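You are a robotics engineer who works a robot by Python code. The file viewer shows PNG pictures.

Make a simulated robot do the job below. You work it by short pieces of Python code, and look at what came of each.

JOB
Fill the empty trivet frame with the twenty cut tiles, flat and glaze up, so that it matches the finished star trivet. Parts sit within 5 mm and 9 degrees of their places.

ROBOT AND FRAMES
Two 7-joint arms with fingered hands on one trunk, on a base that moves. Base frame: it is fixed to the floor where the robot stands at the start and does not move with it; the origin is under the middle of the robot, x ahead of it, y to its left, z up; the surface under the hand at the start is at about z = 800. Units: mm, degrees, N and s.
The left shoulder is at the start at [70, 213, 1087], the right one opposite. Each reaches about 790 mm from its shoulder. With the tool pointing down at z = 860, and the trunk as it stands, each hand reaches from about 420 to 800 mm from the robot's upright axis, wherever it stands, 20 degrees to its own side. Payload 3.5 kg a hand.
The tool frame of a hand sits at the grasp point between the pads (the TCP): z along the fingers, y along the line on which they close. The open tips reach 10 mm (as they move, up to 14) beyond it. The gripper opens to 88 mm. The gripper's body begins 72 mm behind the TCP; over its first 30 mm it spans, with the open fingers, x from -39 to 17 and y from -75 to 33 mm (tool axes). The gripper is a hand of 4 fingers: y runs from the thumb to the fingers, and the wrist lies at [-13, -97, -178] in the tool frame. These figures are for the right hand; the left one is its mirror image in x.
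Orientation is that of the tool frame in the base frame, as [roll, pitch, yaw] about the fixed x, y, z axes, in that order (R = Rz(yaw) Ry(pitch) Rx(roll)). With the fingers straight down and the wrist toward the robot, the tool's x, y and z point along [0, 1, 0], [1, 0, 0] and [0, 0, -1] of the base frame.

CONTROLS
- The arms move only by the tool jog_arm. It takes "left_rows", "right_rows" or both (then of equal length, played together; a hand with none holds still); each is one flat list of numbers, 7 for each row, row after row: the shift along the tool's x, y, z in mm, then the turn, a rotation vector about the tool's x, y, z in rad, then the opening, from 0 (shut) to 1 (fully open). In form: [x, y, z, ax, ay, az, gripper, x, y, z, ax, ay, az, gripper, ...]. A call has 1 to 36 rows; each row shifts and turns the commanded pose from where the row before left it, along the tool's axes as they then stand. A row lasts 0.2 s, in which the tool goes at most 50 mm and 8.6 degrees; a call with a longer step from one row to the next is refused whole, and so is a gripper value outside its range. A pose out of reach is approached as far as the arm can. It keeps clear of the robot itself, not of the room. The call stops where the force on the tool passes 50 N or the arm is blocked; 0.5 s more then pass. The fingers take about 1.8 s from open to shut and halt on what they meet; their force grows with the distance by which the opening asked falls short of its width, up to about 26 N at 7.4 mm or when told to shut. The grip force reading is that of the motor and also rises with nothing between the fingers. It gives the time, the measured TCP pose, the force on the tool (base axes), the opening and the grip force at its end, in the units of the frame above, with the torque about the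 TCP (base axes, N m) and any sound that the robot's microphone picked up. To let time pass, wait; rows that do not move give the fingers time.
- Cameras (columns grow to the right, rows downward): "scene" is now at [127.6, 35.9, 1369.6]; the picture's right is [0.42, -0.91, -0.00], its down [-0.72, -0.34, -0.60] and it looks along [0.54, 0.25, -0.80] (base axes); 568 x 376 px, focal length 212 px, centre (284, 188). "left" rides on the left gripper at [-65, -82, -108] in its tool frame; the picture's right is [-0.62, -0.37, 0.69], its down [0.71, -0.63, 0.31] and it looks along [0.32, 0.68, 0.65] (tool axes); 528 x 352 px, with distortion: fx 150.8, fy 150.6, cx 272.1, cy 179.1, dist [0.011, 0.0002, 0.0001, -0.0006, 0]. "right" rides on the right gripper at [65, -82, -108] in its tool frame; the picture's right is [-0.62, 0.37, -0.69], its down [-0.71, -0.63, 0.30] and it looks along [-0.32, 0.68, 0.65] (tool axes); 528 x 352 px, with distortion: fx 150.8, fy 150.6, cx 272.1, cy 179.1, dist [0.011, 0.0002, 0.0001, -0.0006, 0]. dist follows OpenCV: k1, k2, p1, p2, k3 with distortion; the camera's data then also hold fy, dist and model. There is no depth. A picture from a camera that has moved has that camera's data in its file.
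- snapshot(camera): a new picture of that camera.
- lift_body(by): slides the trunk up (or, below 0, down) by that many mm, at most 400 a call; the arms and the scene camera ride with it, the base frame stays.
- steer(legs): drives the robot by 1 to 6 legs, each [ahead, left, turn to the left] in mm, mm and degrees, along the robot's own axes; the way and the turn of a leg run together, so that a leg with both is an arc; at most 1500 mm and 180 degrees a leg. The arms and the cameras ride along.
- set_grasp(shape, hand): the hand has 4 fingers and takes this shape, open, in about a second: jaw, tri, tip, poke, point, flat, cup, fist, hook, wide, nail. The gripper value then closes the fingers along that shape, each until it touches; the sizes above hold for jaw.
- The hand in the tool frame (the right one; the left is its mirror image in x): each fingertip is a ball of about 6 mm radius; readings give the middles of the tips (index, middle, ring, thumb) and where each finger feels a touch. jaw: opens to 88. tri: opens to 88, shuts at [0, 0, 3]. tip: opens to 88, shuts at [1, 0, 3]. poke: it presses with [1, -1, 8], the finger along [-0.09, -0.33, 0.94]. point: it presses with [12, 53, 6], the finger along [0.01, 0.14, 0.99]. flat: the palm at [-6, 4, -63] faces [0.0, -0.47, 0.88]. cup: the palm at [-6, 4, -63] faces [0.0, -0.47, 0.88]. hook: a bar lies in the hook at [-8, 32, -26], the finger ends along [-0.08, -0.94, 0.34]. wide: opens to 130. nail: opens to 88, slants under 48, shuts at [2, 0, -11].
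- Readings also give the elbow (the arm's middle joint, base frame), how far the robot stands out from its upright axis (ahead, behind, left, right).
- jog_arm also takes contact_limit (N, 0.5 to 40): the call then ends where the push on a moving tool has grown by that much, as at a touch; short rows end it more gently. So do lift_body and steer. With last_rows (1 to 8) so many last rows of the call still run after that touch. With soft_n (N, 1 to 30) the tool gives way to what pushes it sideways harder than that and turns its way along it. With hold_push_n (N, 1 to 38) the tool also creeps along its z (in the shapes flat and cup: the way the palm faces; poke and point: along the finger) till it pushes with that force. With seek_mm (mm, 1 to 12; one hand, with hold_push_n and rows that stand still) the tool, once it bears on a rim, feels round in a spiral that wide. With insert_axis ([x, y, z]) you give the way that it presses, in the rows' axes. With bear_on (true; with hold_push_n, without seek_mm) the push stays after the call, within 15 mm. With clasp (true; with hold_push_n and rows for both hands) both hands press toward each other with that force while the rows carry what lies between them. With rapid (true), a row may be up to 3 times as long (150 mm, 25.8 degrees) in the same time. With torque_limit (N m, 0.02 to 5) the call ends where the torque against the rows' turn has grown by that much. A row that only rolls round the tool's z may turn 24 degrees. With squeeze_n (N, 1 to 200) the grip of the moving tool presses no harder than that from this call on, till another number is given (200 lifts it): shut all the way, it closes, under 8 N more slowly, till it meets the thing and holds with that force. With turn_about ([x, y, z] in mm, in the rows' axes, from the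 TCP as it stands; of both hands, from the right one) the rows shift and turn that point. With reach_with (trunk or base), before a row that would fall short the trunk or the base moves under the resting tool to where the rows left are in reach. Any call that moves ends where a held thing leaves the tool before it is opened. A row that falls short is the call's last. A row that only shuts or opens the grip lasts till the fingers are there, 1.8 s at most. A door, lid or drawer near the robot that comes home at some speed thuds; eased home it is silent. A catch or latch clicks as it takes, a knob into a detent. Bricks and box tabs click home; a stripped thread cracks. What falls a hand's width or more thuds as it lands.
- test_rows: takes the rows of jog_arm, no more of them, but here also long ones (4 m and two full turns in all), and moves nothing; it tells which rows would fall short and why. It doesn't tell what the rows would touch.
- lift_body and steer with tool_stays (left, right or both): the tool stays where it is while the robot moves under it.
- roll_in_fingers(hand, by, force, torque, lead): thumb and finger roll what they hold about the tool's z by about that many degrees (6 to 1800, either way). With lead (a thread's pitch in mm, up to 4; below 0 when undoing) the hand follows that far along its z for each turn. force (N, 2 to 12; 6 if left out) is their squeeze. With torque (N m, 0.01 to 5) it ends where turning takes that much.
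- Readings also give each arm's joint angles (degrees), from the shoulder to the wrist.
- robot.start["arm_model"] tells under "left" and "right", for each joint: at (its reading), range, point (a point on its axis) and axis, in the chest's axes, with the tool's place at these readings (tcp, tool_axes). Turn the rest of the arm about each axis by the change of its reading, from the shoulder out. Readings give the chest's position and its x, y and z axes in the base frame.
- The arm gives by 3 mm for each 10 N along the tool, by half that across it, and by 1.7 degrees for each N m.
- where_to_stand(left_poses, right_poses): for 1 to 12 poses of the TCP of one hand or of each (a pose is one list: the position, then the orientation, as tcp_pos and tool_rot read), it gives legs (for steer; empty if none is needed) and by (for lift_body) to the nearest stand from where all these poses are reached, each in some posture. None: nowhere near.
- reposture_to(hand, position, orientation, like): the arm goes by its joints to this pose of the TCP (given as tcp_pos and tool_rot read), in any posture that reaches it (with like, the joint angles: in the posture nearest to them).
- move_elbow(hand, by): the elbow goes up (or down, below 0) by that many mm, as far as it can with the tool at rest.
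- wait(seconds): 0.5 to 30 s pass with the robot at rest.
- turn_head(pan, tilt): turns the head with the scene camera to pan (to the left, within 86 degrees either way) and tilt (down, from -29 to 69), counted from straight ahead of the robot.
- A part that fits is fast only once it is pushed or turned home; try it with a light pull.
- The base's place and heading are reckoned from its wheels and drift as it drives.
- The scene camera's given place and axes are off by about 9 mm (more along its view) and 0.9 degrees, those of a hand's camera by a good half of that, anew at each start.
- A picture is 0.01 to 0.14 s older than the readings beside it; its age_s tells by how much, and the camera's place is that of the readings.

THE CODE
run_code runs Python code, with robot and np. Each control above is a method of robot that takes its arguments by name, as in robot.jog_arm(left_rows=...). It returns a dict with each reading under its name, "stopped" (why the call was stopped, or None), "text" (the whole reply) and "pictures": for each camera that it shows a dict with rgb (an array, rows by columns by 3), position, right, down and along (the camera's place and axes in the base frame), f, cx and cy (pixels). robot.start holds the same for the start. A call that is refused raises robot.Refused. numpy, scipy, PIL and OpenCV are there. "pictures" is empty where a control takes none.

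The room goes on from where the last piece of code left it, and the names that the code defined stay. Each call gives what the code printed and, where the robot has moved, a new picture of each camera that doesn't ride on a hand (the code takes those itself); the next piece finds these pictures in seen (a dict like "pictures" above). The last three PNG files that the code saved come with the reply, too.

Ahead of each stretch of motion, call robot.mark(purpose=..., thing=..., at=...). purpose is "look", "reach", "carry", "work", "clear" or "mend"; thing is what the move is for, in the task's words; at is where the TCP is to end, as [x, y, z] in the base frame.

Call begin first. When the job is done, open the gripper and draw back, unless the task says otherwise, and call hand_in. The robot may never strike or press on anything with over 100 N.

Request:
begin()

```text
The code runs in /workdir/runs/start0.
clock: 0.0
left_tcp_pos: [509.5, 267.9, 1098.7]
left_tool_rot: [-179.9, 0.0, 90.0]
left_ft_force: [0.3, 0.7, -1.2]
left_wrist_torque: [0.0, -0.05, -0.01]
left_finger_gap: 87.7
left_gripper_force: 0.0
left_shape: jaw
left_fingertips: [[-4.7, 49.3, 2.8], [9.1, 49.8, 3.2], [23.7, 50.0, 0.6], [0.0, -49.7, 1.2]]
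left_joint angles: [164.9, 37.0, 32.5, 103.9, 52.2, -21.2, -31.1]
left_elbow: [158.7, 377.6, 1317.5]
right_tcp_pos: [521.1, -167.4, 1080.2]
right_tool_rot: [-179.9, -0.1, 90.0]
right_ft_force: [-0.3, 1.1, -0.8]
right_wrist_torque: [-0.01, 0.04, 0.02]
right_finger_gap: 87.5
right_gripper_force: 0.1
right_shape: jaw
right_fingertips: [[4.4, 49.6, 2.4], [-9.0, 49.1, 2.6], [-22.9, 50.2, -0.4], [-0.4, -50.6, 0.7]]
right_joint angles: [169.9, -10.9, -5.1, 107.9, -12.3, -24.5, 9.7]
right_elbow: [149.0, -158.8, 1366.7]
trunk travel left (down, up): [-650.0, 190.0]
robot x, y, heading: [-1.4, 1.9, 0.1]
stands out: [585.0, 265.0, 457.0, 274.0]
chest position: [2.1, 0.6, 1087.2]
chest axes: [[1.0, 0.0, -0.0025], [0.0, 1.0, -0.0008], [0.0025, 0.0008, 1.0]]
head pan, tilt: [25.1, 53.0]
at 0 s; pictures: scene
```

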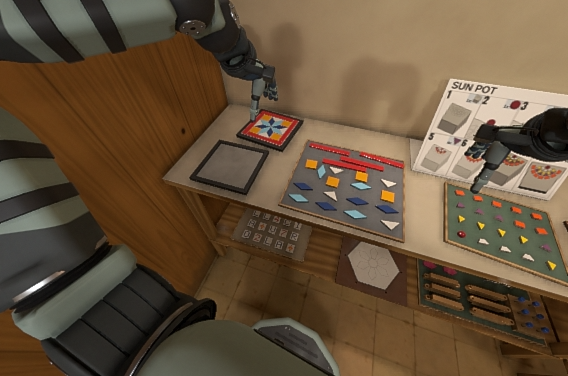

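```python
import numpy as np, cv2
from PIL import Image
print(robot.start.keys())
for c in ['scene','left','right']:
    r=robot.snapshot(camera=c)
    p=r['pictures'][c]
    print(c,{k:v for k,v in p.items() if k!='rgb'})
    im=Image.fromarray(p['rgb'])
    im.resize((im.width*3,im.height*3),Image.LANCZOS).save(f'{c}0.png')
print(robot.start['arm_model'])
```

```text
dict_keys(['stopped', 'text', 'clock', 'left_tcp_pos', 'left_tool_rot', 'left_ft_force', 'left_wrist_torque', 'left_finger_gap', 'left_gripper_force', 'left_shape', 'left_fingertips', 'left_joint angles', 'left_elbow', 'right_tcp_pos', 'right_tool_rot', 'right_ft_force', 'right_wrist_torque', 'right_finger_gap', 'right_gripper_force', 'right_shape', 'right_fingertips', 'right_joint angles', 'right_elbow', 'trunk travel left (down, up)', 'robot x, y, heading', 'stands out', 'chest position', 'chest axes', 'head pan, tilt', 'pictures', 'arm_model'])
scene {'position': array([ 127.6,   35.9, 1369.6]), 'right': array([ 4.244e-01, -9.055e-01, -3.000e-04]), 'down': array([-0.7248, -0.3395, -0.5996]), 'along': array([ 0.5428,  0.2547, -0.8003]), 'f': 212.3, 'cx': 284.0, 'cy': 188.0, 'age_s': 0.082}
left {'position': array([ 428.5,  205.5, 1206.9]), 'right': array([-0.369 , -0.621 , -0.6915]), 'down': array([-0.6309,  0.7136, -0.3043]), 'along': array([ 0.6825,  0.324 , -0.6552]), 'f': 150.8, 'cx': 272.1, 'cy': 179.1, 'fy': 150.6, 'dist': array([ 0.011 ,  0.0002,  0.0001, -0.0006,  0.    ]), 'model': 'radial', 'age_s': 0.083}
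right {'position': array([ 440.6, -102.5, 1188.7]), 'right': array([ 0.3688, -0.6189,  0.6934]), 'down': array([-0.6308, -0.7146, -0.3023]), 'along': array([ 0.6827, -0.326 , -0.6539]), 'f': 150.8, 'cx': 272.1, 'cy': 179.1, 'fy': 150.6, 'dist': array([ 0.011 ,  0.0002,  0.0001, -0.0006,  0.    ]), 'model': 'radial', 'age_s': 0.079}
{'left': {'at': [164.89, 37.02, 32.54, 103.93, 52.17, -21.25, -31.07], 'range': [[-66.0, 170.0], [-23.0, 147.0], [-147.0, 147.0], [2.0, 144.0], [-84.0, 84.0], [-115.0, 115.0], [-172.0, 172.0]], 'point': [[67.3, 144.5, 0.5], [67.3, 212.0, 0.5], [85.5, 265.2, 68.8], [154.1, 377.0, 231.0], [348.3, 266.4, 232.5], [406.9, 280.0, 192.5], [440.2, 280.0, 148.7]], 'axis': [[0.0, -1.0, -0.0008], [-0.9661, -0.0002, 0.2583], [-0.2062, -0.6015, -0.7718], [0.3886, 0.6736, -0.6287], [0.4164, 0.4803, 0.7719], [0.4109, -0.8568, 0.3115], [-0.605, -0.0007, 0.7962]], 'slides': [False, False, False, False, False, False, False], 'tcp': [504.5, 267.6, 15.0], 'tool_axes': [[0.0, 1.0, 0.0009], [1.0, -0.0001, 0.004], [0.004, 0.0009, -1.0]]}, 'right': {'at': [169.93, -10.91, -5.08, 107.91, -12.26, -24.47, 9.7], 'range': [[-66.0, 170.0], [-23.0, 147.0], [-147.0, 147.0], [2.0, 144.0], [-84.0, 84.0], [-115.0, 115.0], [-172.0, 172.0]], 'point': [[67.3, -146.3, 0.2], [67.3, -213.8, 0.1], [82.3, -197.1, 85.8], [145.7, -160.7, 281.1], [355.0, -187.4, 207.7], [418.4, -182.4, 173.2], [451.6, -182.3, 129.4]], 'axis': [[0.0, -1.0, -0.0008], [0.985, 0.0001, -0.1723], [0.1692, 0.1885, 0.9674], [0.0548, 0.9782, -0.2002], [-0.4637, -0.1526, -0.8728], [0.1342, -0.9858, 0.1011], [0.6051, 0.0007, -0.7961]], 'slides': [False, False, False, False, False, False, False], 'tcp': [516.0, -169.6, -4.2], 'tool_axes': [[0.0, 1.0, 0.0009], [1.0, 0.0, 0.0041], [0.0041, 0.0009, -1.0]]}}
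at 0 s; pictures: scene0.png, left0.png, right0.png
```

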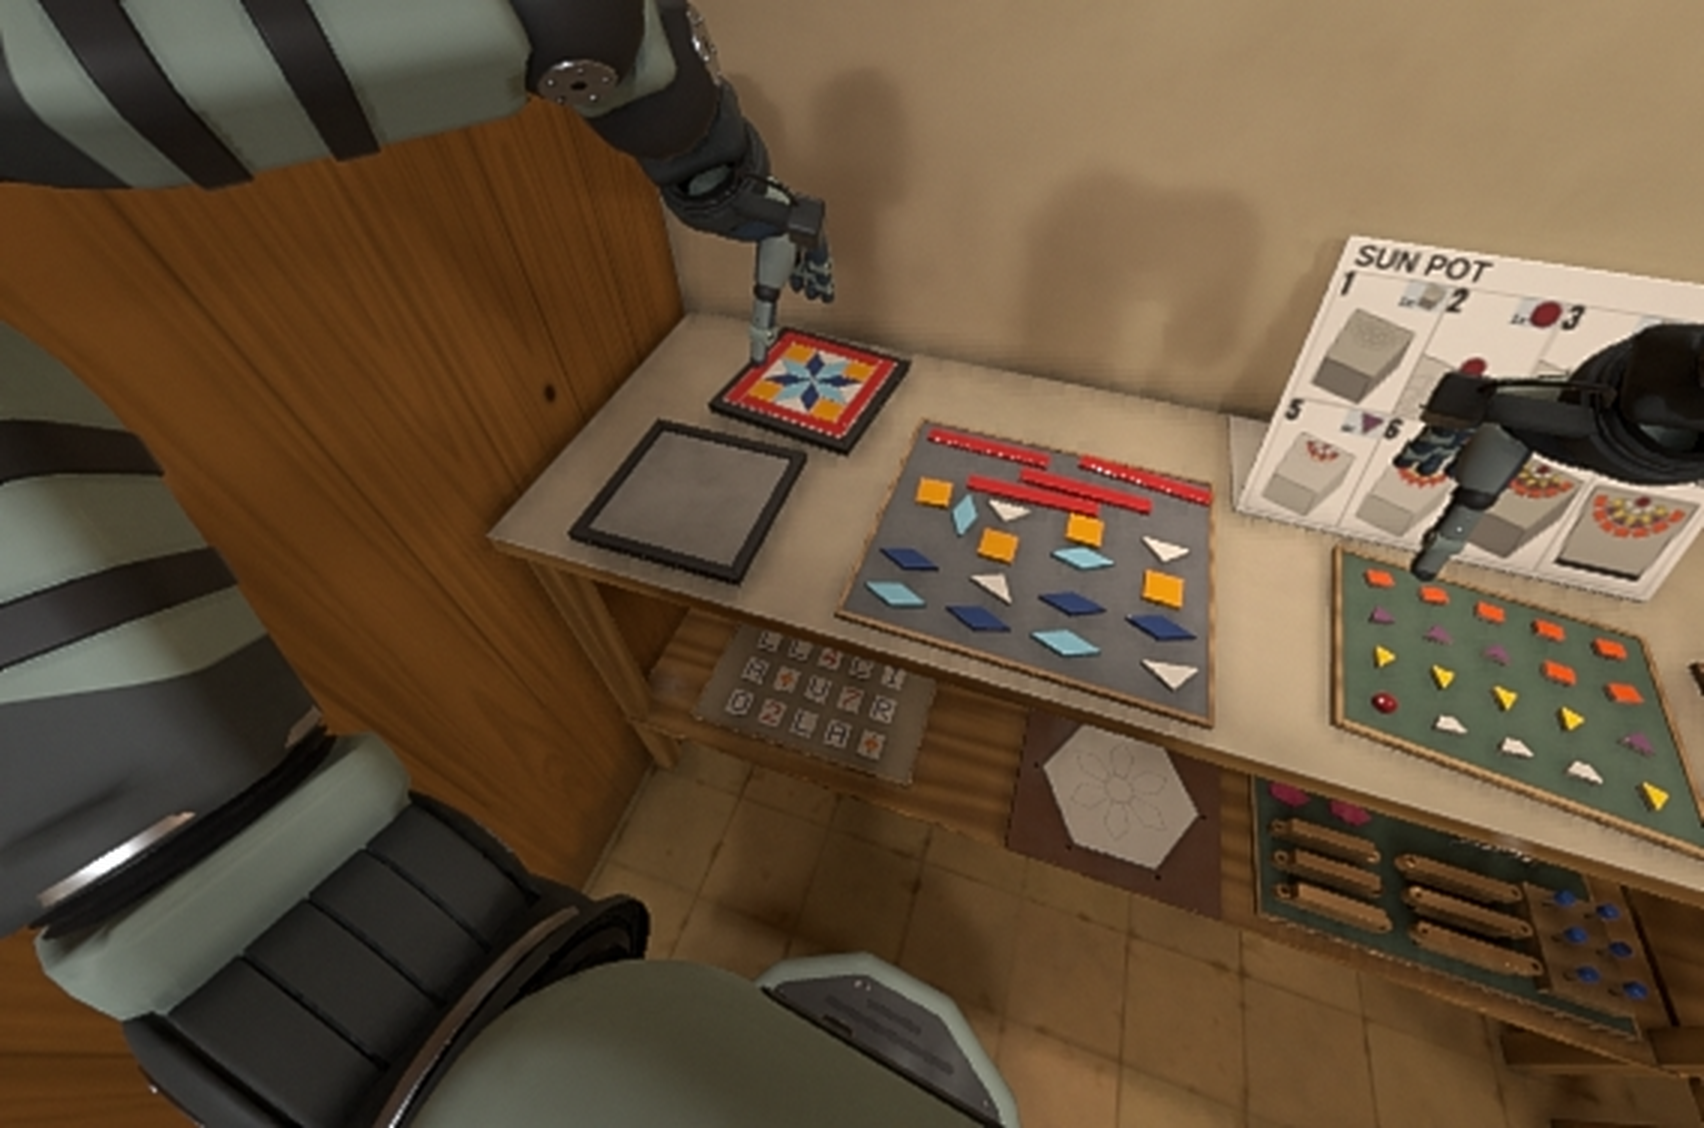

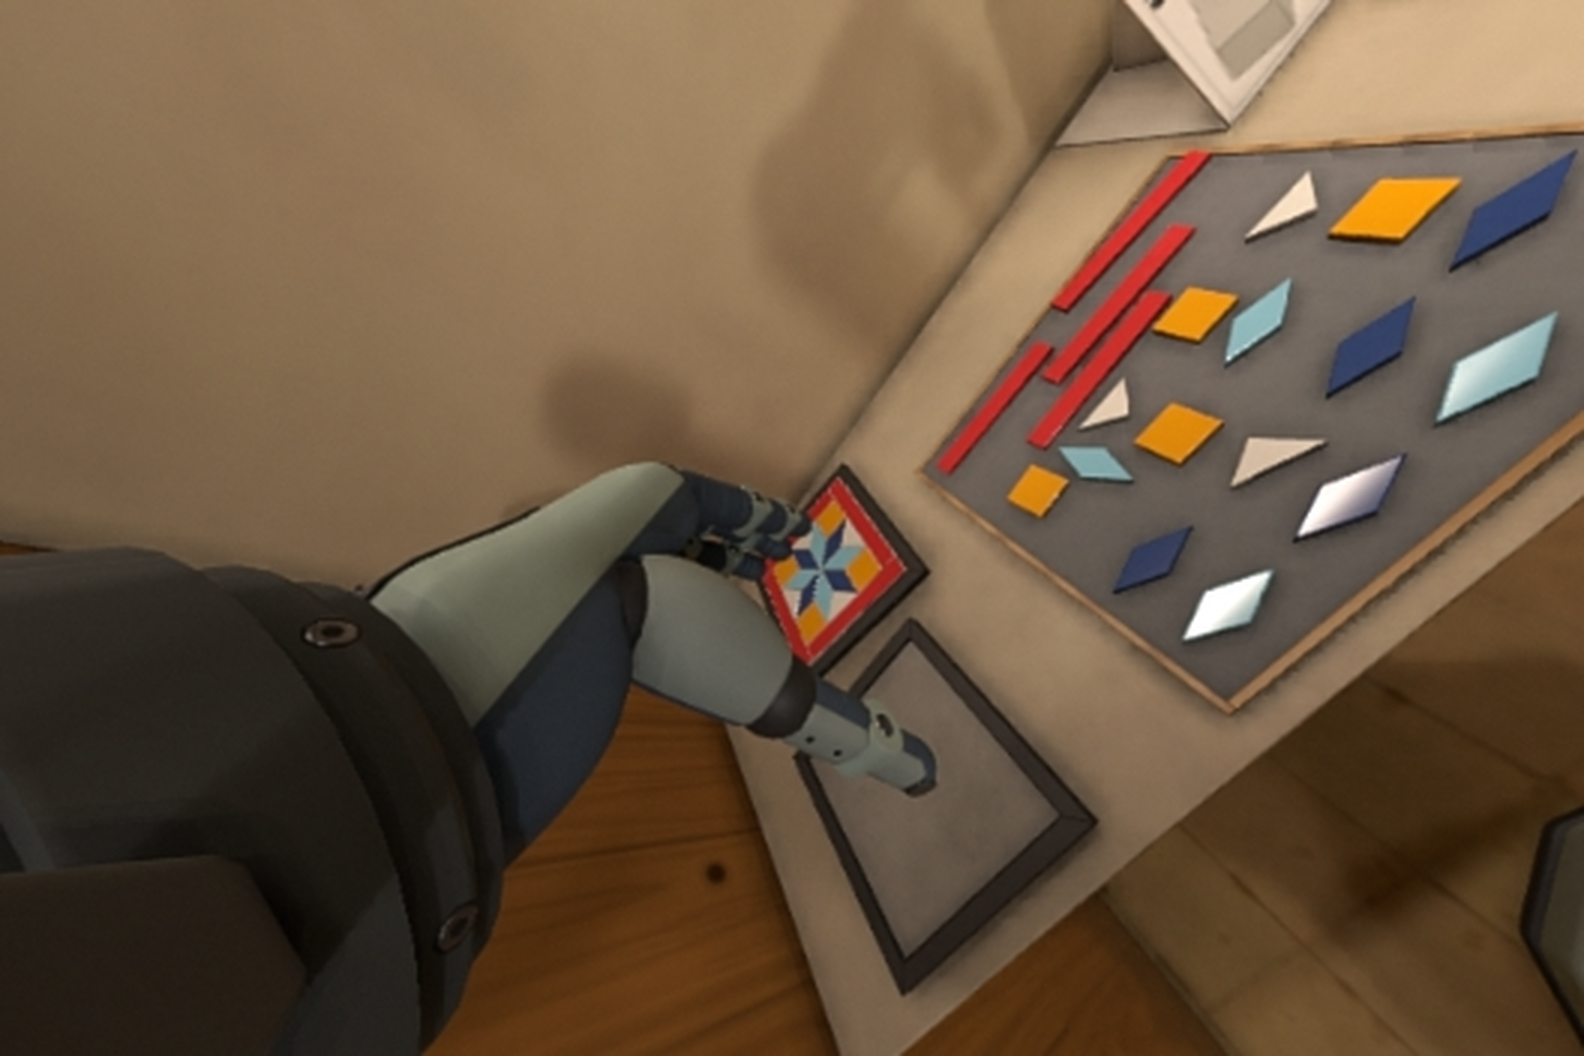

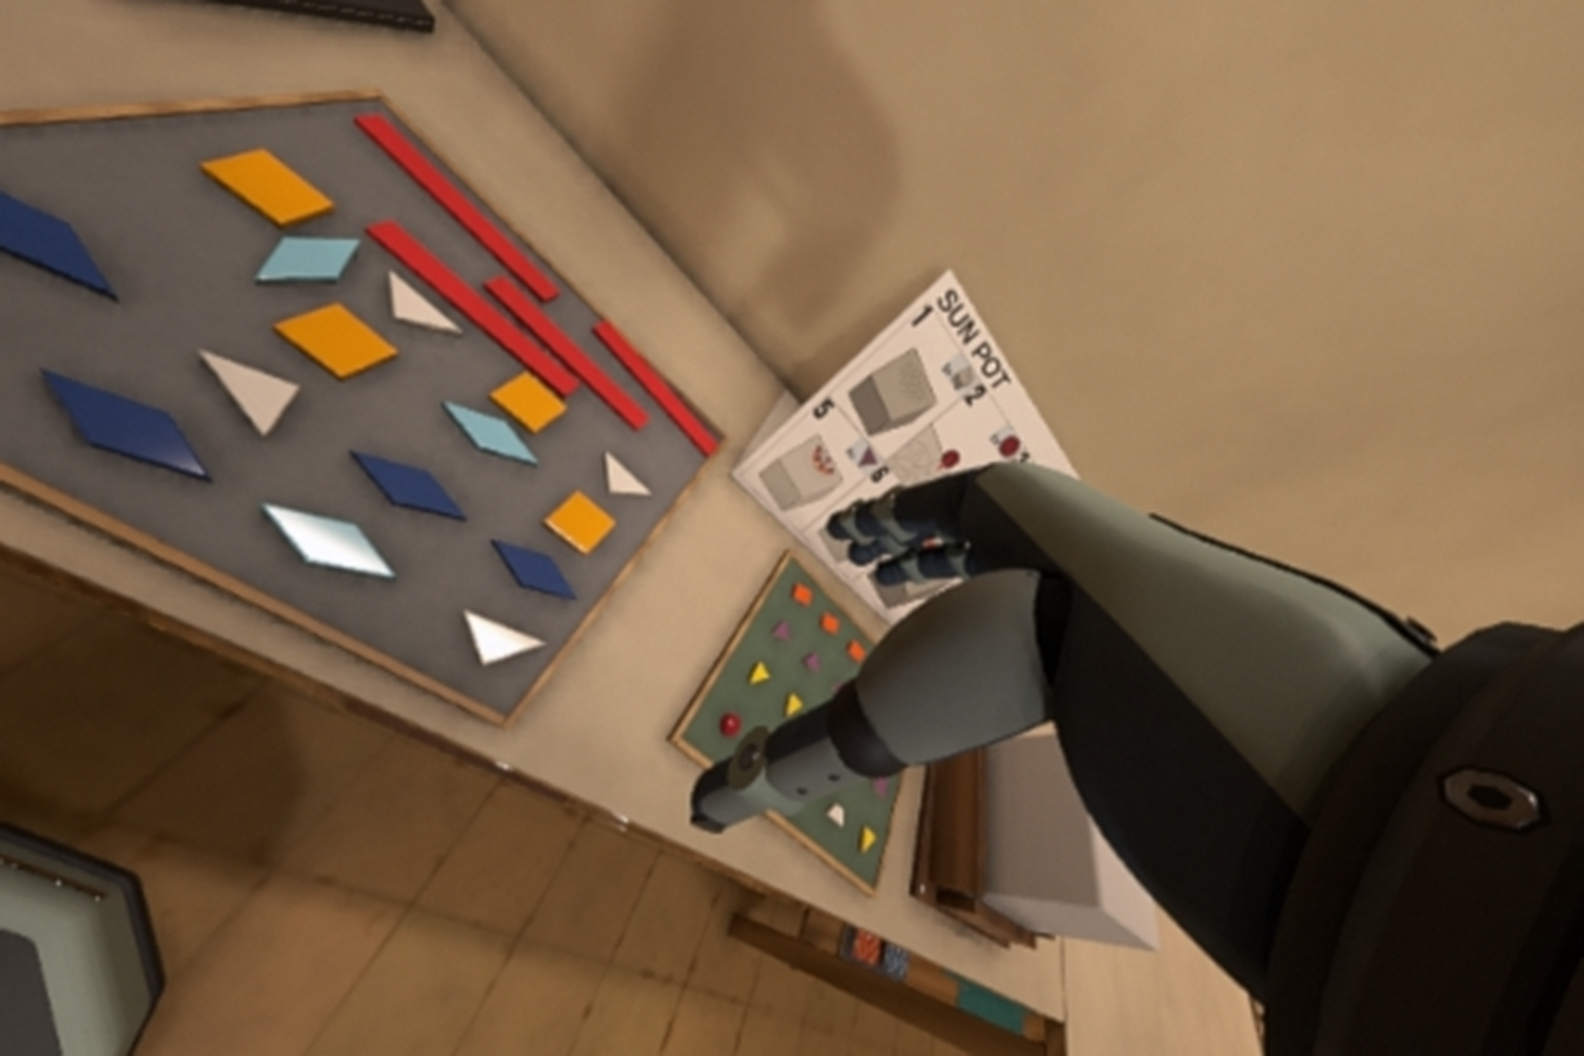

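```python
import pickle, os
from scipy.spatial.transform import Rotation as Rot
from PIL import ImageDraw
def proj(p,P):
    P=np.asarray(P,float); d=P-p['position']
    x=d@p['right']; y=d@p['down']; z=d@p['along']
    x=x/z; y=y/z
    if 'dist' in p and p['dist'] is not None:
        k1,k2,p1,p2,k3=p['dist']; r2=x*x+y*y
        g=1+k1*r2+k2*r2*r2+k3*r2**3
        x,y=x*g+2*p1*x*y+p2*(r2+2*x*x), y*g+p1*(r2+2*y*y)+2*p2*x*y
    u=p['f']*x+p['cx']; v=p.get('fy',p['f'])*y+p['cy']
    u=np.where(z>0,u,-1e4)
    return np.stack([u,v],-1)
def ray(p,uv):
    uv=np.asarray(uv,float)
    xd=(uv[...,0]-p['cx'])/p['f']; yd=(uv[...,1]-p['cy'])/p.get('fy',p['f'])
    x,y=xd.copy(),yd.copy()
    if 'dist' in p and p['dist'] is not None:
        k1,k2,p1,p2,k3=p['dist']
        for i in range(20):
            r2=x*x+y*y; g=1+k1*r2+k2*r2*r2+k3*r2**3
            x=(xd-(2*p1*x*y+p2*(r2+2*x*x)))/g; y=(yd-(p1*(r2+2*y*y)+2*p2*x*y))/g
    d=x[...,None]*p['right']+y[...,None]*p['down']+p['along']
    return d/np.linalg.norm(d,axis=-1,keepdims=True)
def hit(p,uv,z):
    d=ray(p,uv); t=(z-p['position'][2])/d[...,2]
    return p['position']+d*t[...,None]
def ortho(p,z,x0,x1,y0,y1,s=3,grid=50,interp=cv2.INTER_CUBIC):
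    # up = +x, left = +y
    H=int((x1-x0)*s); W=int((y1-y0)*s)
    X=x1-(np.arange(H)+.5)/s; Y=y1-(np.arange(W)+.5)/s
    P=np.zeros((H,W,3)); P[...,0]=X[:,None]; P[...,1]=Y[None,:]; P[...,2]=z
    uv=proj(p,P).astype(np.float32)
    im=cv2.remap(p['rgb'],uv[...,0]-PO,uv[...,1]-PO,interp)
    if grid:
        im=im.copy()
        for x in np.arange(np.ceil(x0/grid)*grid,x1,grid):
            r=int((x1-x)*s); cv2.line(im,(0,r),(12,r),(0,255,0),1); cv2.putText(im,str(int(x)),(14,r+4),0,.45,(0,255,0),1)
            for y in np.arange(np.ceil(y0/grid)*grid,y1,grid):
                c=int((y1-y)*s); cv2.drawMarker(im,(c,r),(0,255,0),cv2.MARKER_CROSS,7,1)
        for y in np.arange(np.ceil(y0/grid)*grid,y1,grid):
            c=int((y1-y)*s); cv2.putText(im,str(int(y)),(c-12,14),0,.45,(0,255,0),1)
    return im
PO=0.0
def save(im,n): Image.fromarray(im).save(n)
def multi(cam,n=6):
    ps=[robot.snapshot(camera=cam)['pictures'][cam] for i in range(n)]
    p=dict(ps[-1]); p['rgb']=np.clip(np.mean([q['rgb'].astype(float) for q in ps],0)+.5,0,255).astype(np.uint8)
    return p
P0={c:multi(c) for c in ['scene','left','right']}
for c in P0:
    save(ortho(P0[c],805,330,760,-120,620,s=2.2),f'o_{c}.png')
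print(robot.snapshot(camera='scene')['clock'])
```

```text
Traceback (most recent call last):
  File "code2", line 55, in <module>
    print(robot.snapshot(camera='scene')['clock'])
          ~~~~~~~~~~~~~~~~~~~~~~~~~~~~~~^^^^^^^^^
KeyError: 'clock'
at 0 s; pictures: o_scene.png, o_left.png, o_right.png
```

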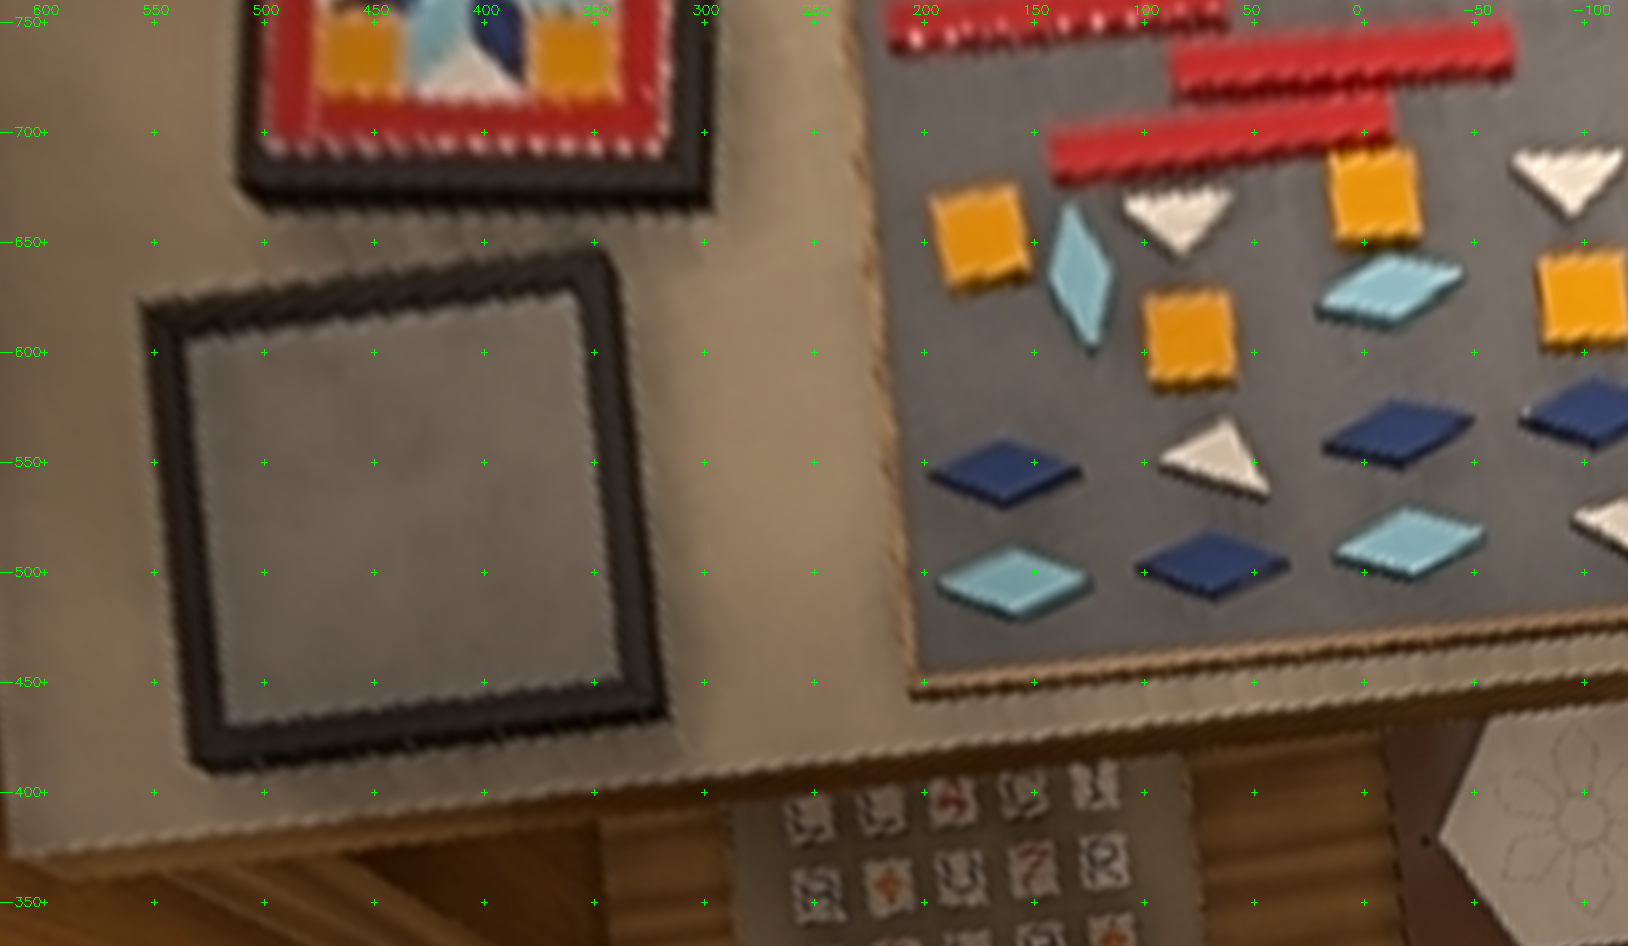

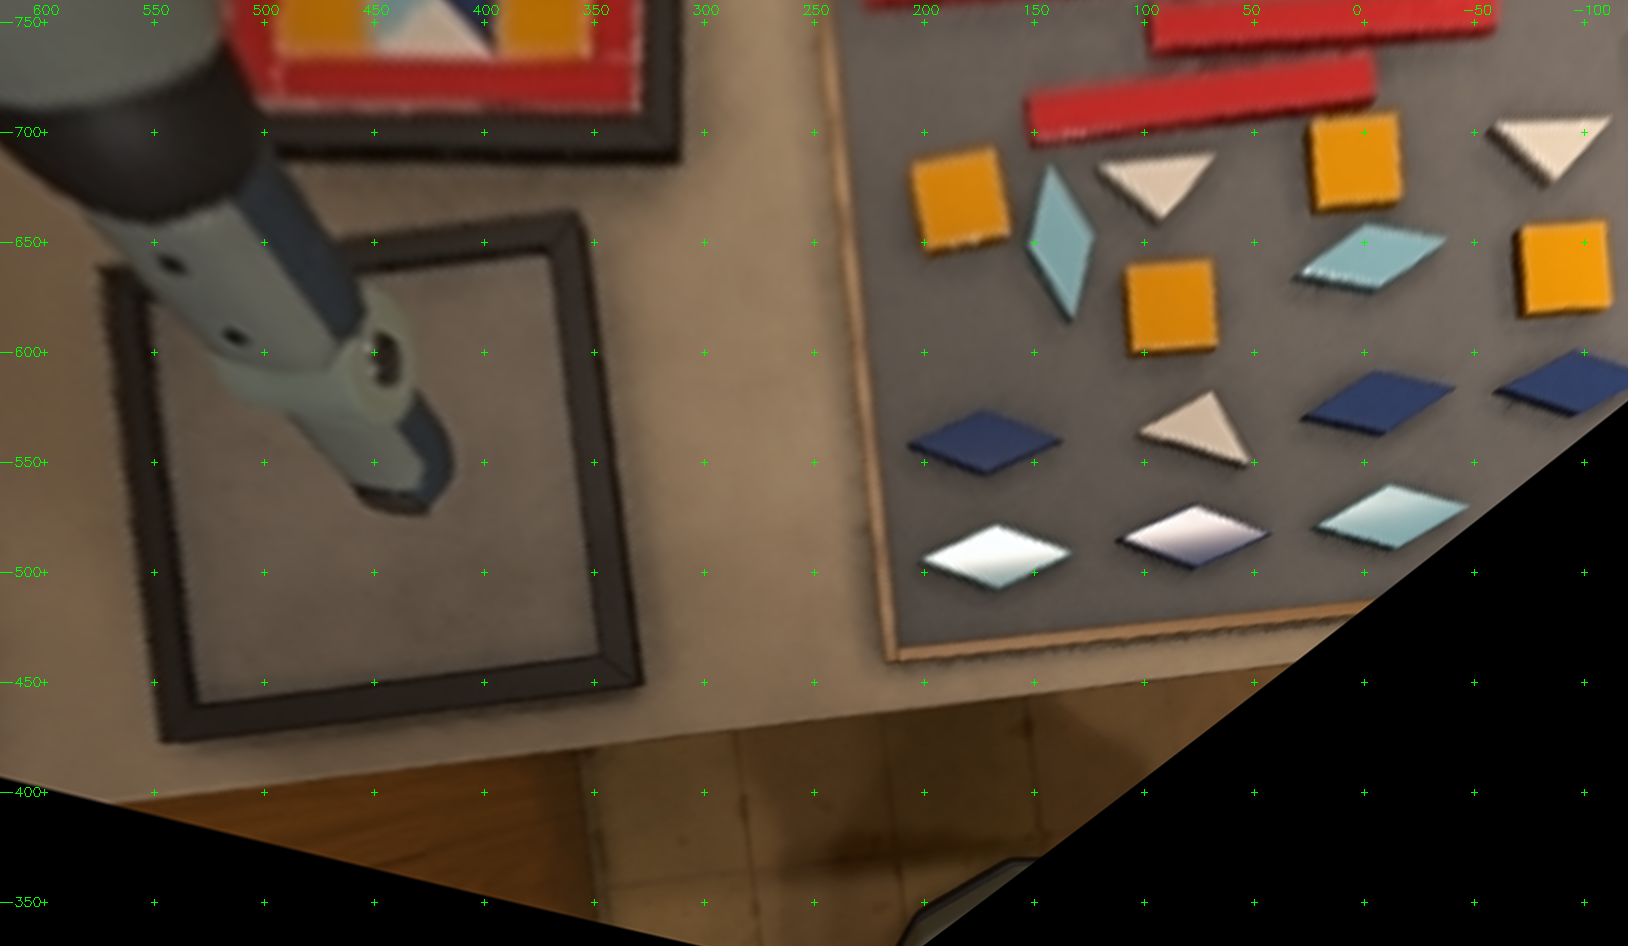

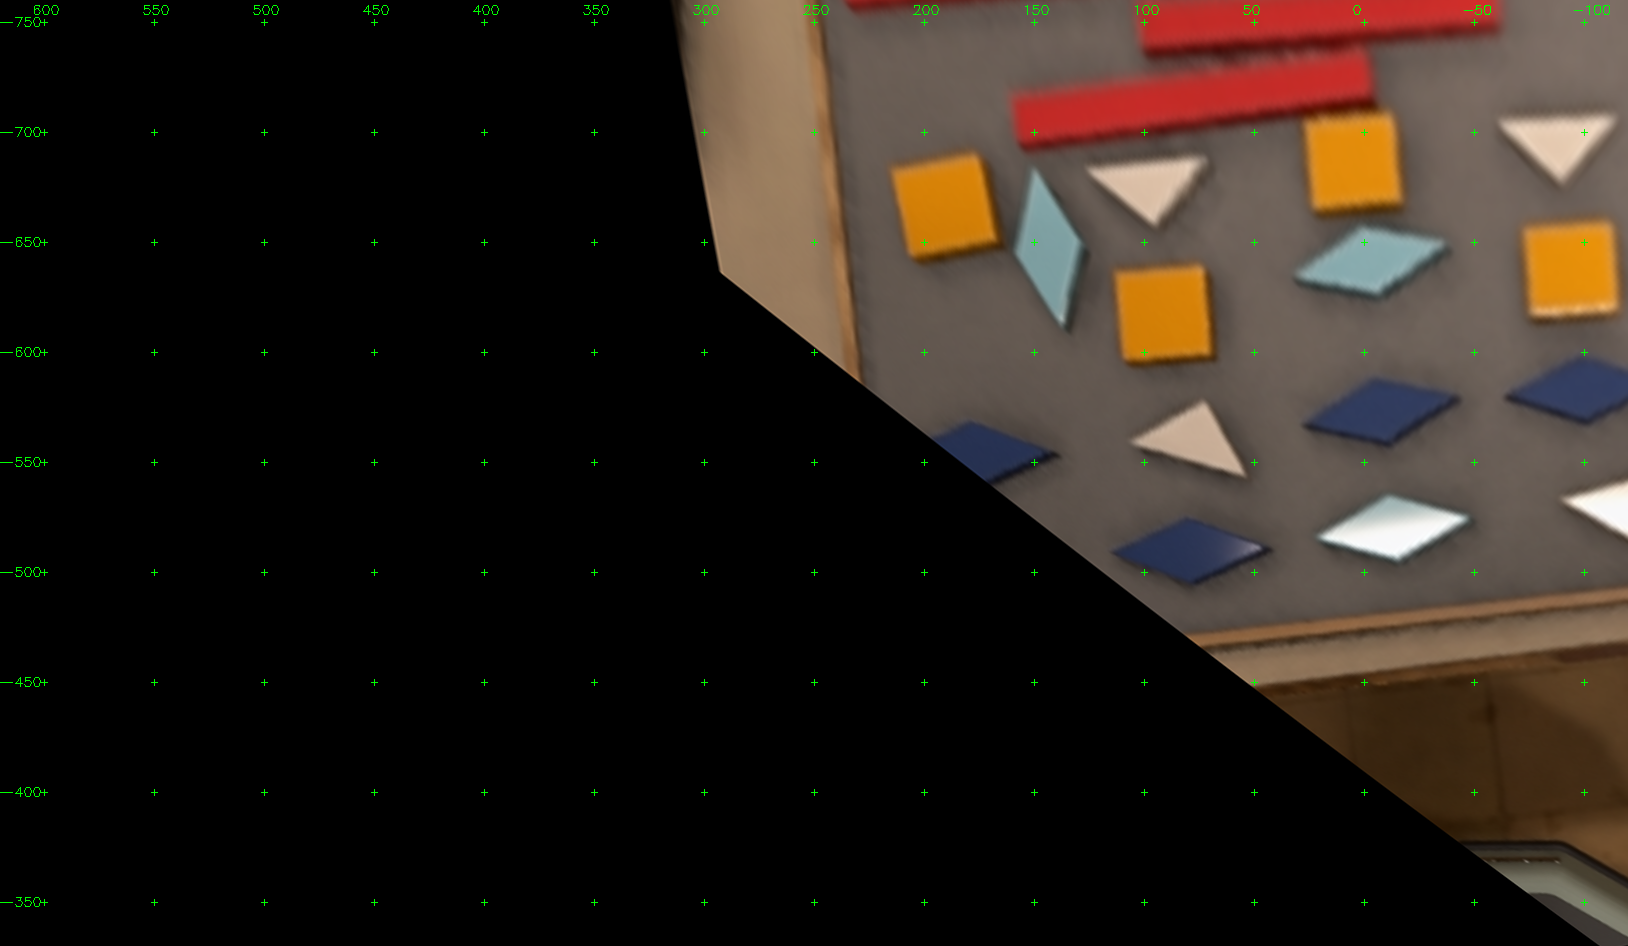

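```python
a=ortho(P0['scene'],812,640,900,270,550,s=3.2,grid=0); b=ortho(P0['left'],812,655,915,285,565,s=3.2,grid=0)
save(np.hstack([a,b]),'ref.png')
save(ortho(P0['left'],808,420,900,-200,620,s=2),'o_left.png')
save(ortho(P0['right'],808,420,900,-200,620,s=2),'o_right.png')
```

```text
at 0 s; pictures: ref.png, o_left.png, o_right.png
```

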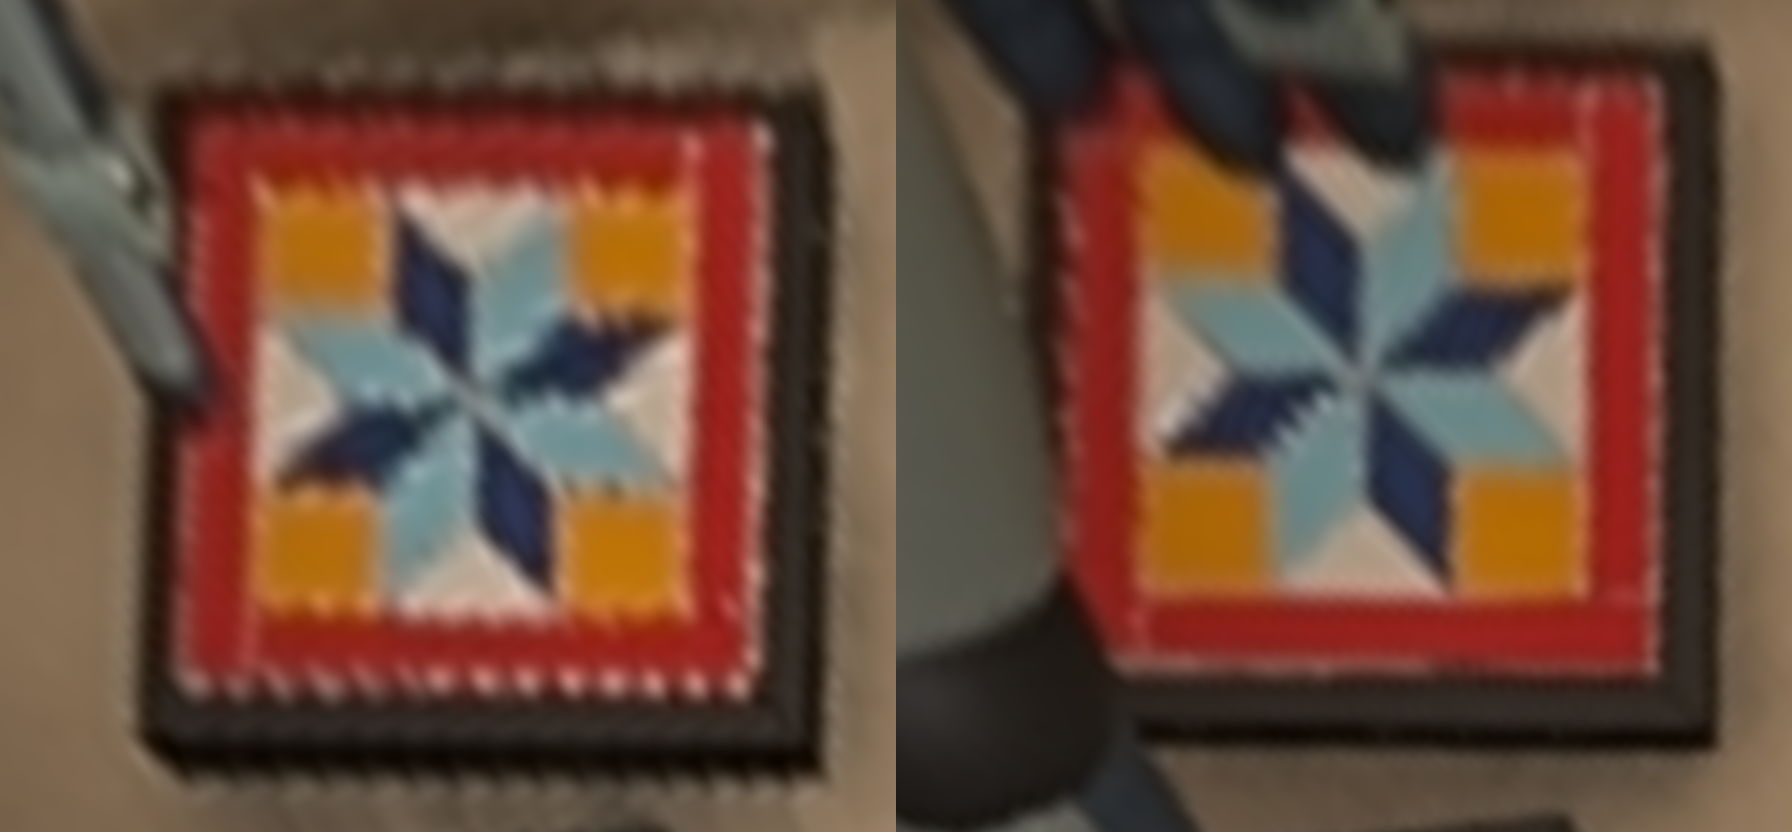

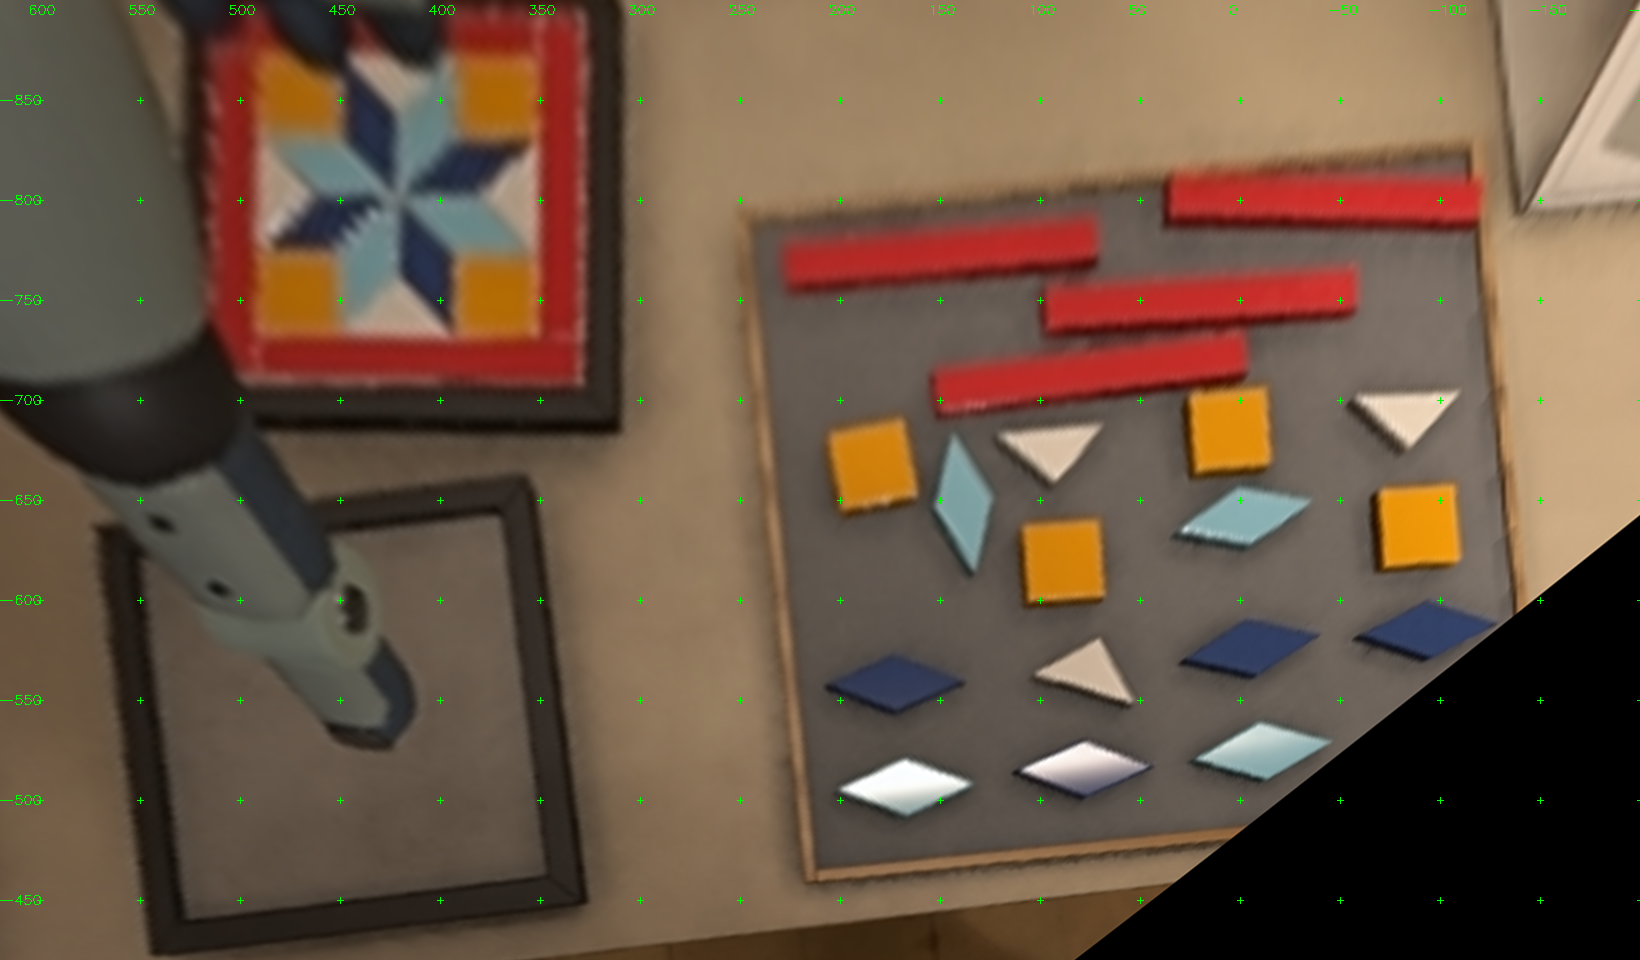

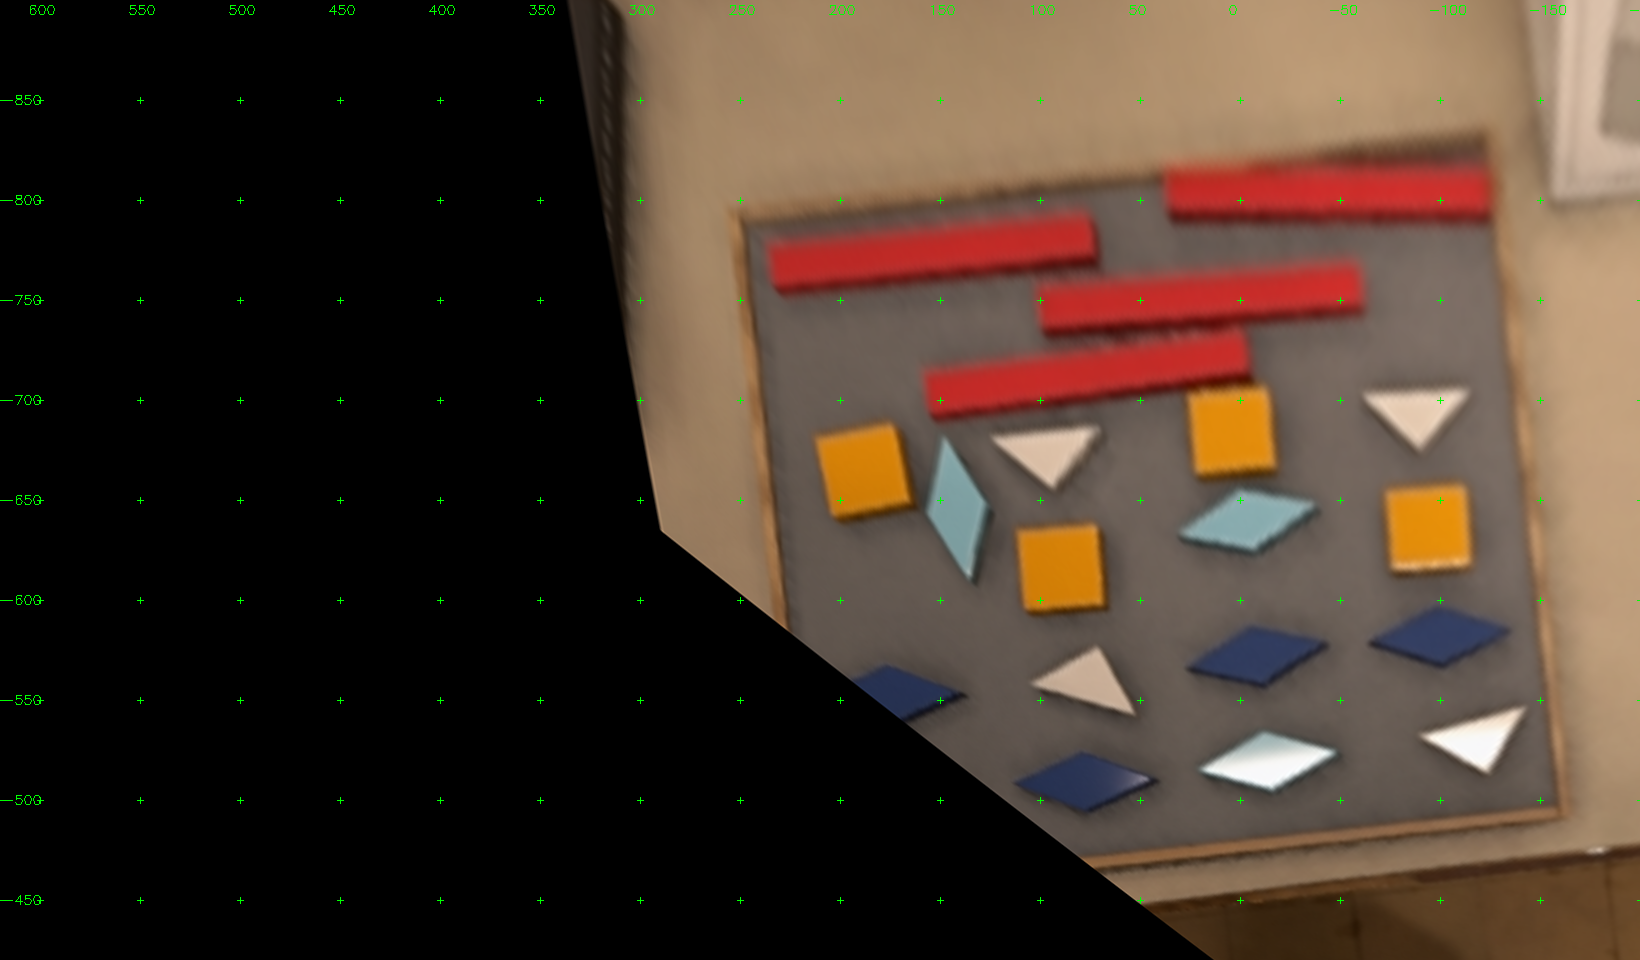

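```python
AM=robot.start['arm_model']['left']
q0=np.array(AM['at']); RNG=np.array(AM['range']); JP=np.array(AM['point']); JA=np.array(AM['axis']); JA/=np.linalg.norm(JA,axis=1,keepdims=True)
T0=np.array(AM['tcp']); A0=np.array(AM['tool_axes']).T
def rod(a,t):
    K=np.array([[0,-a[2],a[1]],[a[2],0,-a[0]],[-a[1],a[0],0]]); return np.eye(3)+np.sin(t)*K+(1-np.cos(t))*K@K
def fk(q):
    R=np.eye(3); t=np.zeros(3); pts=[];ax=[]
    for i in range(7):
        pts.append(R@JP[i]+t); ax.append(R@JA[i])
        Ri=rod(JA[i],np.radians(q[i]-q0[i])); ti=JP[i]-Ri@JP[i]
        t=R@ti+t; R=R@Ri
    return R@T0+t, R@A0, np.array(pts), np.array(ax)
def Rdown(psi):
    c,s=np.cos(np.radians(psi)),np.sin(np.radians(psi))
    return np.array([[-s,c,0],[c,s,0],[0,0,-1.]])
def ik(p,R,qs,it=80,margin=3):
    q=np.array(qs,float); mid=RNG.mean(1); half=(RNG[:,1]-RNG[:,0])/2
    for k in range(it):
        t,Rr,pts,ax=fk(q)
        e=np.r_[p-t,200*Rot.from_matrix(R@Rr.T).as_rotvec()]
        J=np.vstack([np.cross(ax,t-pts).T,200*ax.T])
        Ji=J.T@np.linalg.inv(J@J.T+100*np.eye(6))
        g=-((q-mid)/half)**5*0.1*(k<it-15)
        dq=Ji@e+(np.eye(7)-Ji@J)@g
        dq*=min(1,0.3/max(1e-9,abs(dq).max()))
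        q=np.clip(q+np.degrees(dq),RNG[:,0]+margin,RNG[:,1]-margin)
    t,Rr,pts,ax=fk(q)
    return q,np.linalg.norm(np.r_[p-t,200*Rot.from_matrix(R@Rr.T).as_rotvec()]),pts
ps=P0['scene']
for n,uv,z in [('tabFL',(490,537),800),('tabBL',(688,315),800),('tabback',(1230,415),800),('tabfront',(1220,750),800),('panel floor',(655,768),0),('panel floor2',(590,885),0),('base front',(870,955),250),('base front',(1000,1060),250)]:
    print(n,hit(ps,np.array(uv)/3,z).round())
import time; t=time.time()
for name,pt in dict(far=(802,-42),nearR=(530,-118),nearL=(507,168),fFL=(605,505),fNL=(480,495),fNR=(495,380),fC=(548,447)).items():
    for (bx,by,bz) in [(0,0,0),(110,0,0),(110,0,80),(130,-30,0)]:
        ok=[]
        for psi in range(-120,121,20):
            q,e,pts=ik(np.array([pt[0]-bx,pt[1]-by,800-1087-bz]),Rdown(psi),q0,it=50)
            ok.append('%4d'%psi if e<2 else '   .')
        print(name,(bx,by,bz),''.join(ok))
print(time.time()-t)
```

```text
tabFL [372. 612. 800.]
tabBL [849. 661. 800.]
tabback [ 960. -139.  800.]
tabfront [ 464. -179.  800.]
panel floor [375. 624.   0.]
panel floor2 [131. 603.   0.]
base front [233.  56. 250.]
base front [ 196. -159.  250.]
far (0, 0, 0)    .   .   .   .   .   .   .   .   .   .   .   .   .
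far (110, 0, 0)    .   .   .   .   . -20   .   .   .   .   .   .   .
far (110, 0, 80)    .   .   .   .   .   .   .   .   .   .   .   .   .
far (130, -30, 0)    .   .   . -60 -40 -20   0   .   .   .   .   .   .
nearR (0, 0, 0) -120-100 -80 -60 -40 -20   0   .   .   .   .   .   .
nearR (110, 0, 0) -120-100 -80 -60 -40 -20   .   .   .   .   .   .   .
nearR (110, 0, 80) -120-100 -80 -60 -40 -20   .   .   .   .   .   .   .
nearR (130, -30, 0) -120-100 -80 -60 -40 -20   0   .   .   .   .   .   .
nearL (0, 0, 0) -120-100 -80 -60 -40 -20   0  20  40  60  80 100   .
nearL (110, 0, 0) -120-100 -80 -60 -40 -20   0  20  40  60  80 100 120
nearL (110, 0, 80) -120-100 -80 -60 -40 -20   0  20  40  60  80 100 120
nearL (130, -30, 0) -120-100 -80 -60 -40 -20   .   .  40  60  80 100 120
fFL (0, 0, 0)    .   .   .   .   . -20   0  20  40  60  80 100   .
fFL (110, 0, 0)    .   . -80 -60 -40 -20   0  20  40  60  80 100 120
fFL (110, 0, 80)    .   .   . -60 -40 -20   0  20  40  60  80 100 120
fFL (130, -30, 0)    .   . -80 -60 -40 -20   0  20  40  60  80 100 120
fNL (0, 0, 0)    .-100 -80 -60 -40 -20   0  20  40  60  80 100 120
fNL (110, 0, 0) -120-100 -80 -60 -40 -20   0  20  40  60  80 100 120
fNL (110, 0, 80) -120-100 -80   . -40 -20   0  20  40  60  80 100 120
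fNL (130, -30, 0) -120-100 -80 -60 -40 -20   0  20  40  60  80 100 120
fNR (0, 0, 0) -120-100 -80 -60 -40 -20   0  20  40  60  80 100 120
fNR (110, 0, 0) -120-100 -80 -60 -40 -20   0  20  40  60  80 100 120
fNR (110, 0, 80) -120-100 -80 -60 -40 -20   0  20  40  60  80 100 120
fNR (130, -30, 0) -120-100 -80 -60 -40 -20   0  20  40  60  80 100 120
fC (0, 0, 0)    .   . -80 -60 -40 -20   0  20  40  60  80 100 120
fC (110, 0, 0) -120-100 -80 -60 -40 -20   0  20  40  60  80 100 120
fC (110, 0, 80) -120-100 -80 -60 -40 -20   0  20  40  60  80 100 120
fC (130, -30, 0) -120-100 -80 -60 -40 -20   0  20  40  60  80 100 120
14.616514205932617
at 0 s; pictures: none, as the robot has not moved
```

```python
def Rz(d):
    c,s=np.cos(np.radians(d)),np.sin(np.radians(d)); return np.array([[c,-s,0],[s,c,0],[0,0,1.]])
need=[('S4',802,-42,-1),('S1',773,151,4),('D1',507,168,-22),('D1',507,168,22),('D3',514,77,-22),('D3',514,77,22),('D4',522,-12,-16),('D4',522,-12,28),('D6',584,-96,-18),('D6',584,-96,26),('T4',532,-118,12),('T2',693,-86,0),('T3',560,76,-16),('Q4',637,-91,3),
('fL',540,527,97),('fF',627,457,7),('fN',470,430,7),('fR',568,368,97),('fRt',554,390,-83),('fc',548,447,-38),('fc',548,447,142)]
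seeds=[q0,np.array([100,60,60,100,30,0,-60.]),np.array([60,40,30,110,0,30,0.])]
for st in [(100,0,0,-80),(100,-20,-10,-40),(100,-20,-10,0),(100,-60,-10,0),(110,-60,-5,0),(100,-100,-10,0),(60,-40,-20,0)]:
    out=[]
    for n,x,y,psi in need:
        p=Rz(-st[2])@np.array([x-st[0],y-st[1],800-1087-st[3]])
        ok=False
        for s in seeds[:2]:
            q,e,pts=ik(p,Rdown(psi-st[2]),s,it=40)
            if e<2: ok=True;break
        if not ok: out.append(f'{n}@{psi}({e:.0f})')
    print(st,out)
```

```text
(100, 0, 0, -80) ['S4@-1(74)', 'D6@26(40)', 'T4@12(26)']
(100, -20, -10, -40) ['D1@-22(29)', 'D1@22(48)', 'D3@-22(14)']
(100, -20, -10, 0) ['D1@-22(4)', 'D1@22(19)']
(100, -60, -10, 0) ['D1@22(24)']
(110, -60, -5, 0) ['D1@22(11)']
(100, -100, -10, 0) ['D1@22(14)', 'D3@22(5)']
(60, -40, -20, 0) ['D1@22(11)']
at 0 s; pictures: none, as the robot has not moved
```

```python
def rpy(R): return Rot.from_matrix(R).as_euler('xyz',degrees=True).tolist()
poses=[[x,y,803.]+rpy(Rdown(psi)) for n,x,y,psi in need if (n,psi) in [('S4',-1),('S1',4),('D1',-22),('D3',-22),('D6',-18),('T4',12),('T2',0),('fL',97),('fF',7),('fN',7),('fR',97),('fRt',-83)]]
r=robot.where_to_stand(left_poses=poses); print(r)
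```

```text
{'stopped': None, 'text': 'legs: [[150.0, 0.0, 0.0], [0.0, 0.0, -15.0]]\nby: 100.0', 'legs': [[150.0, 0.0, 0.0], [0.0, 0.0, -15.0]], 'by': 100.0, 'pictures': {}}
at 0 s; pictures: scene
```

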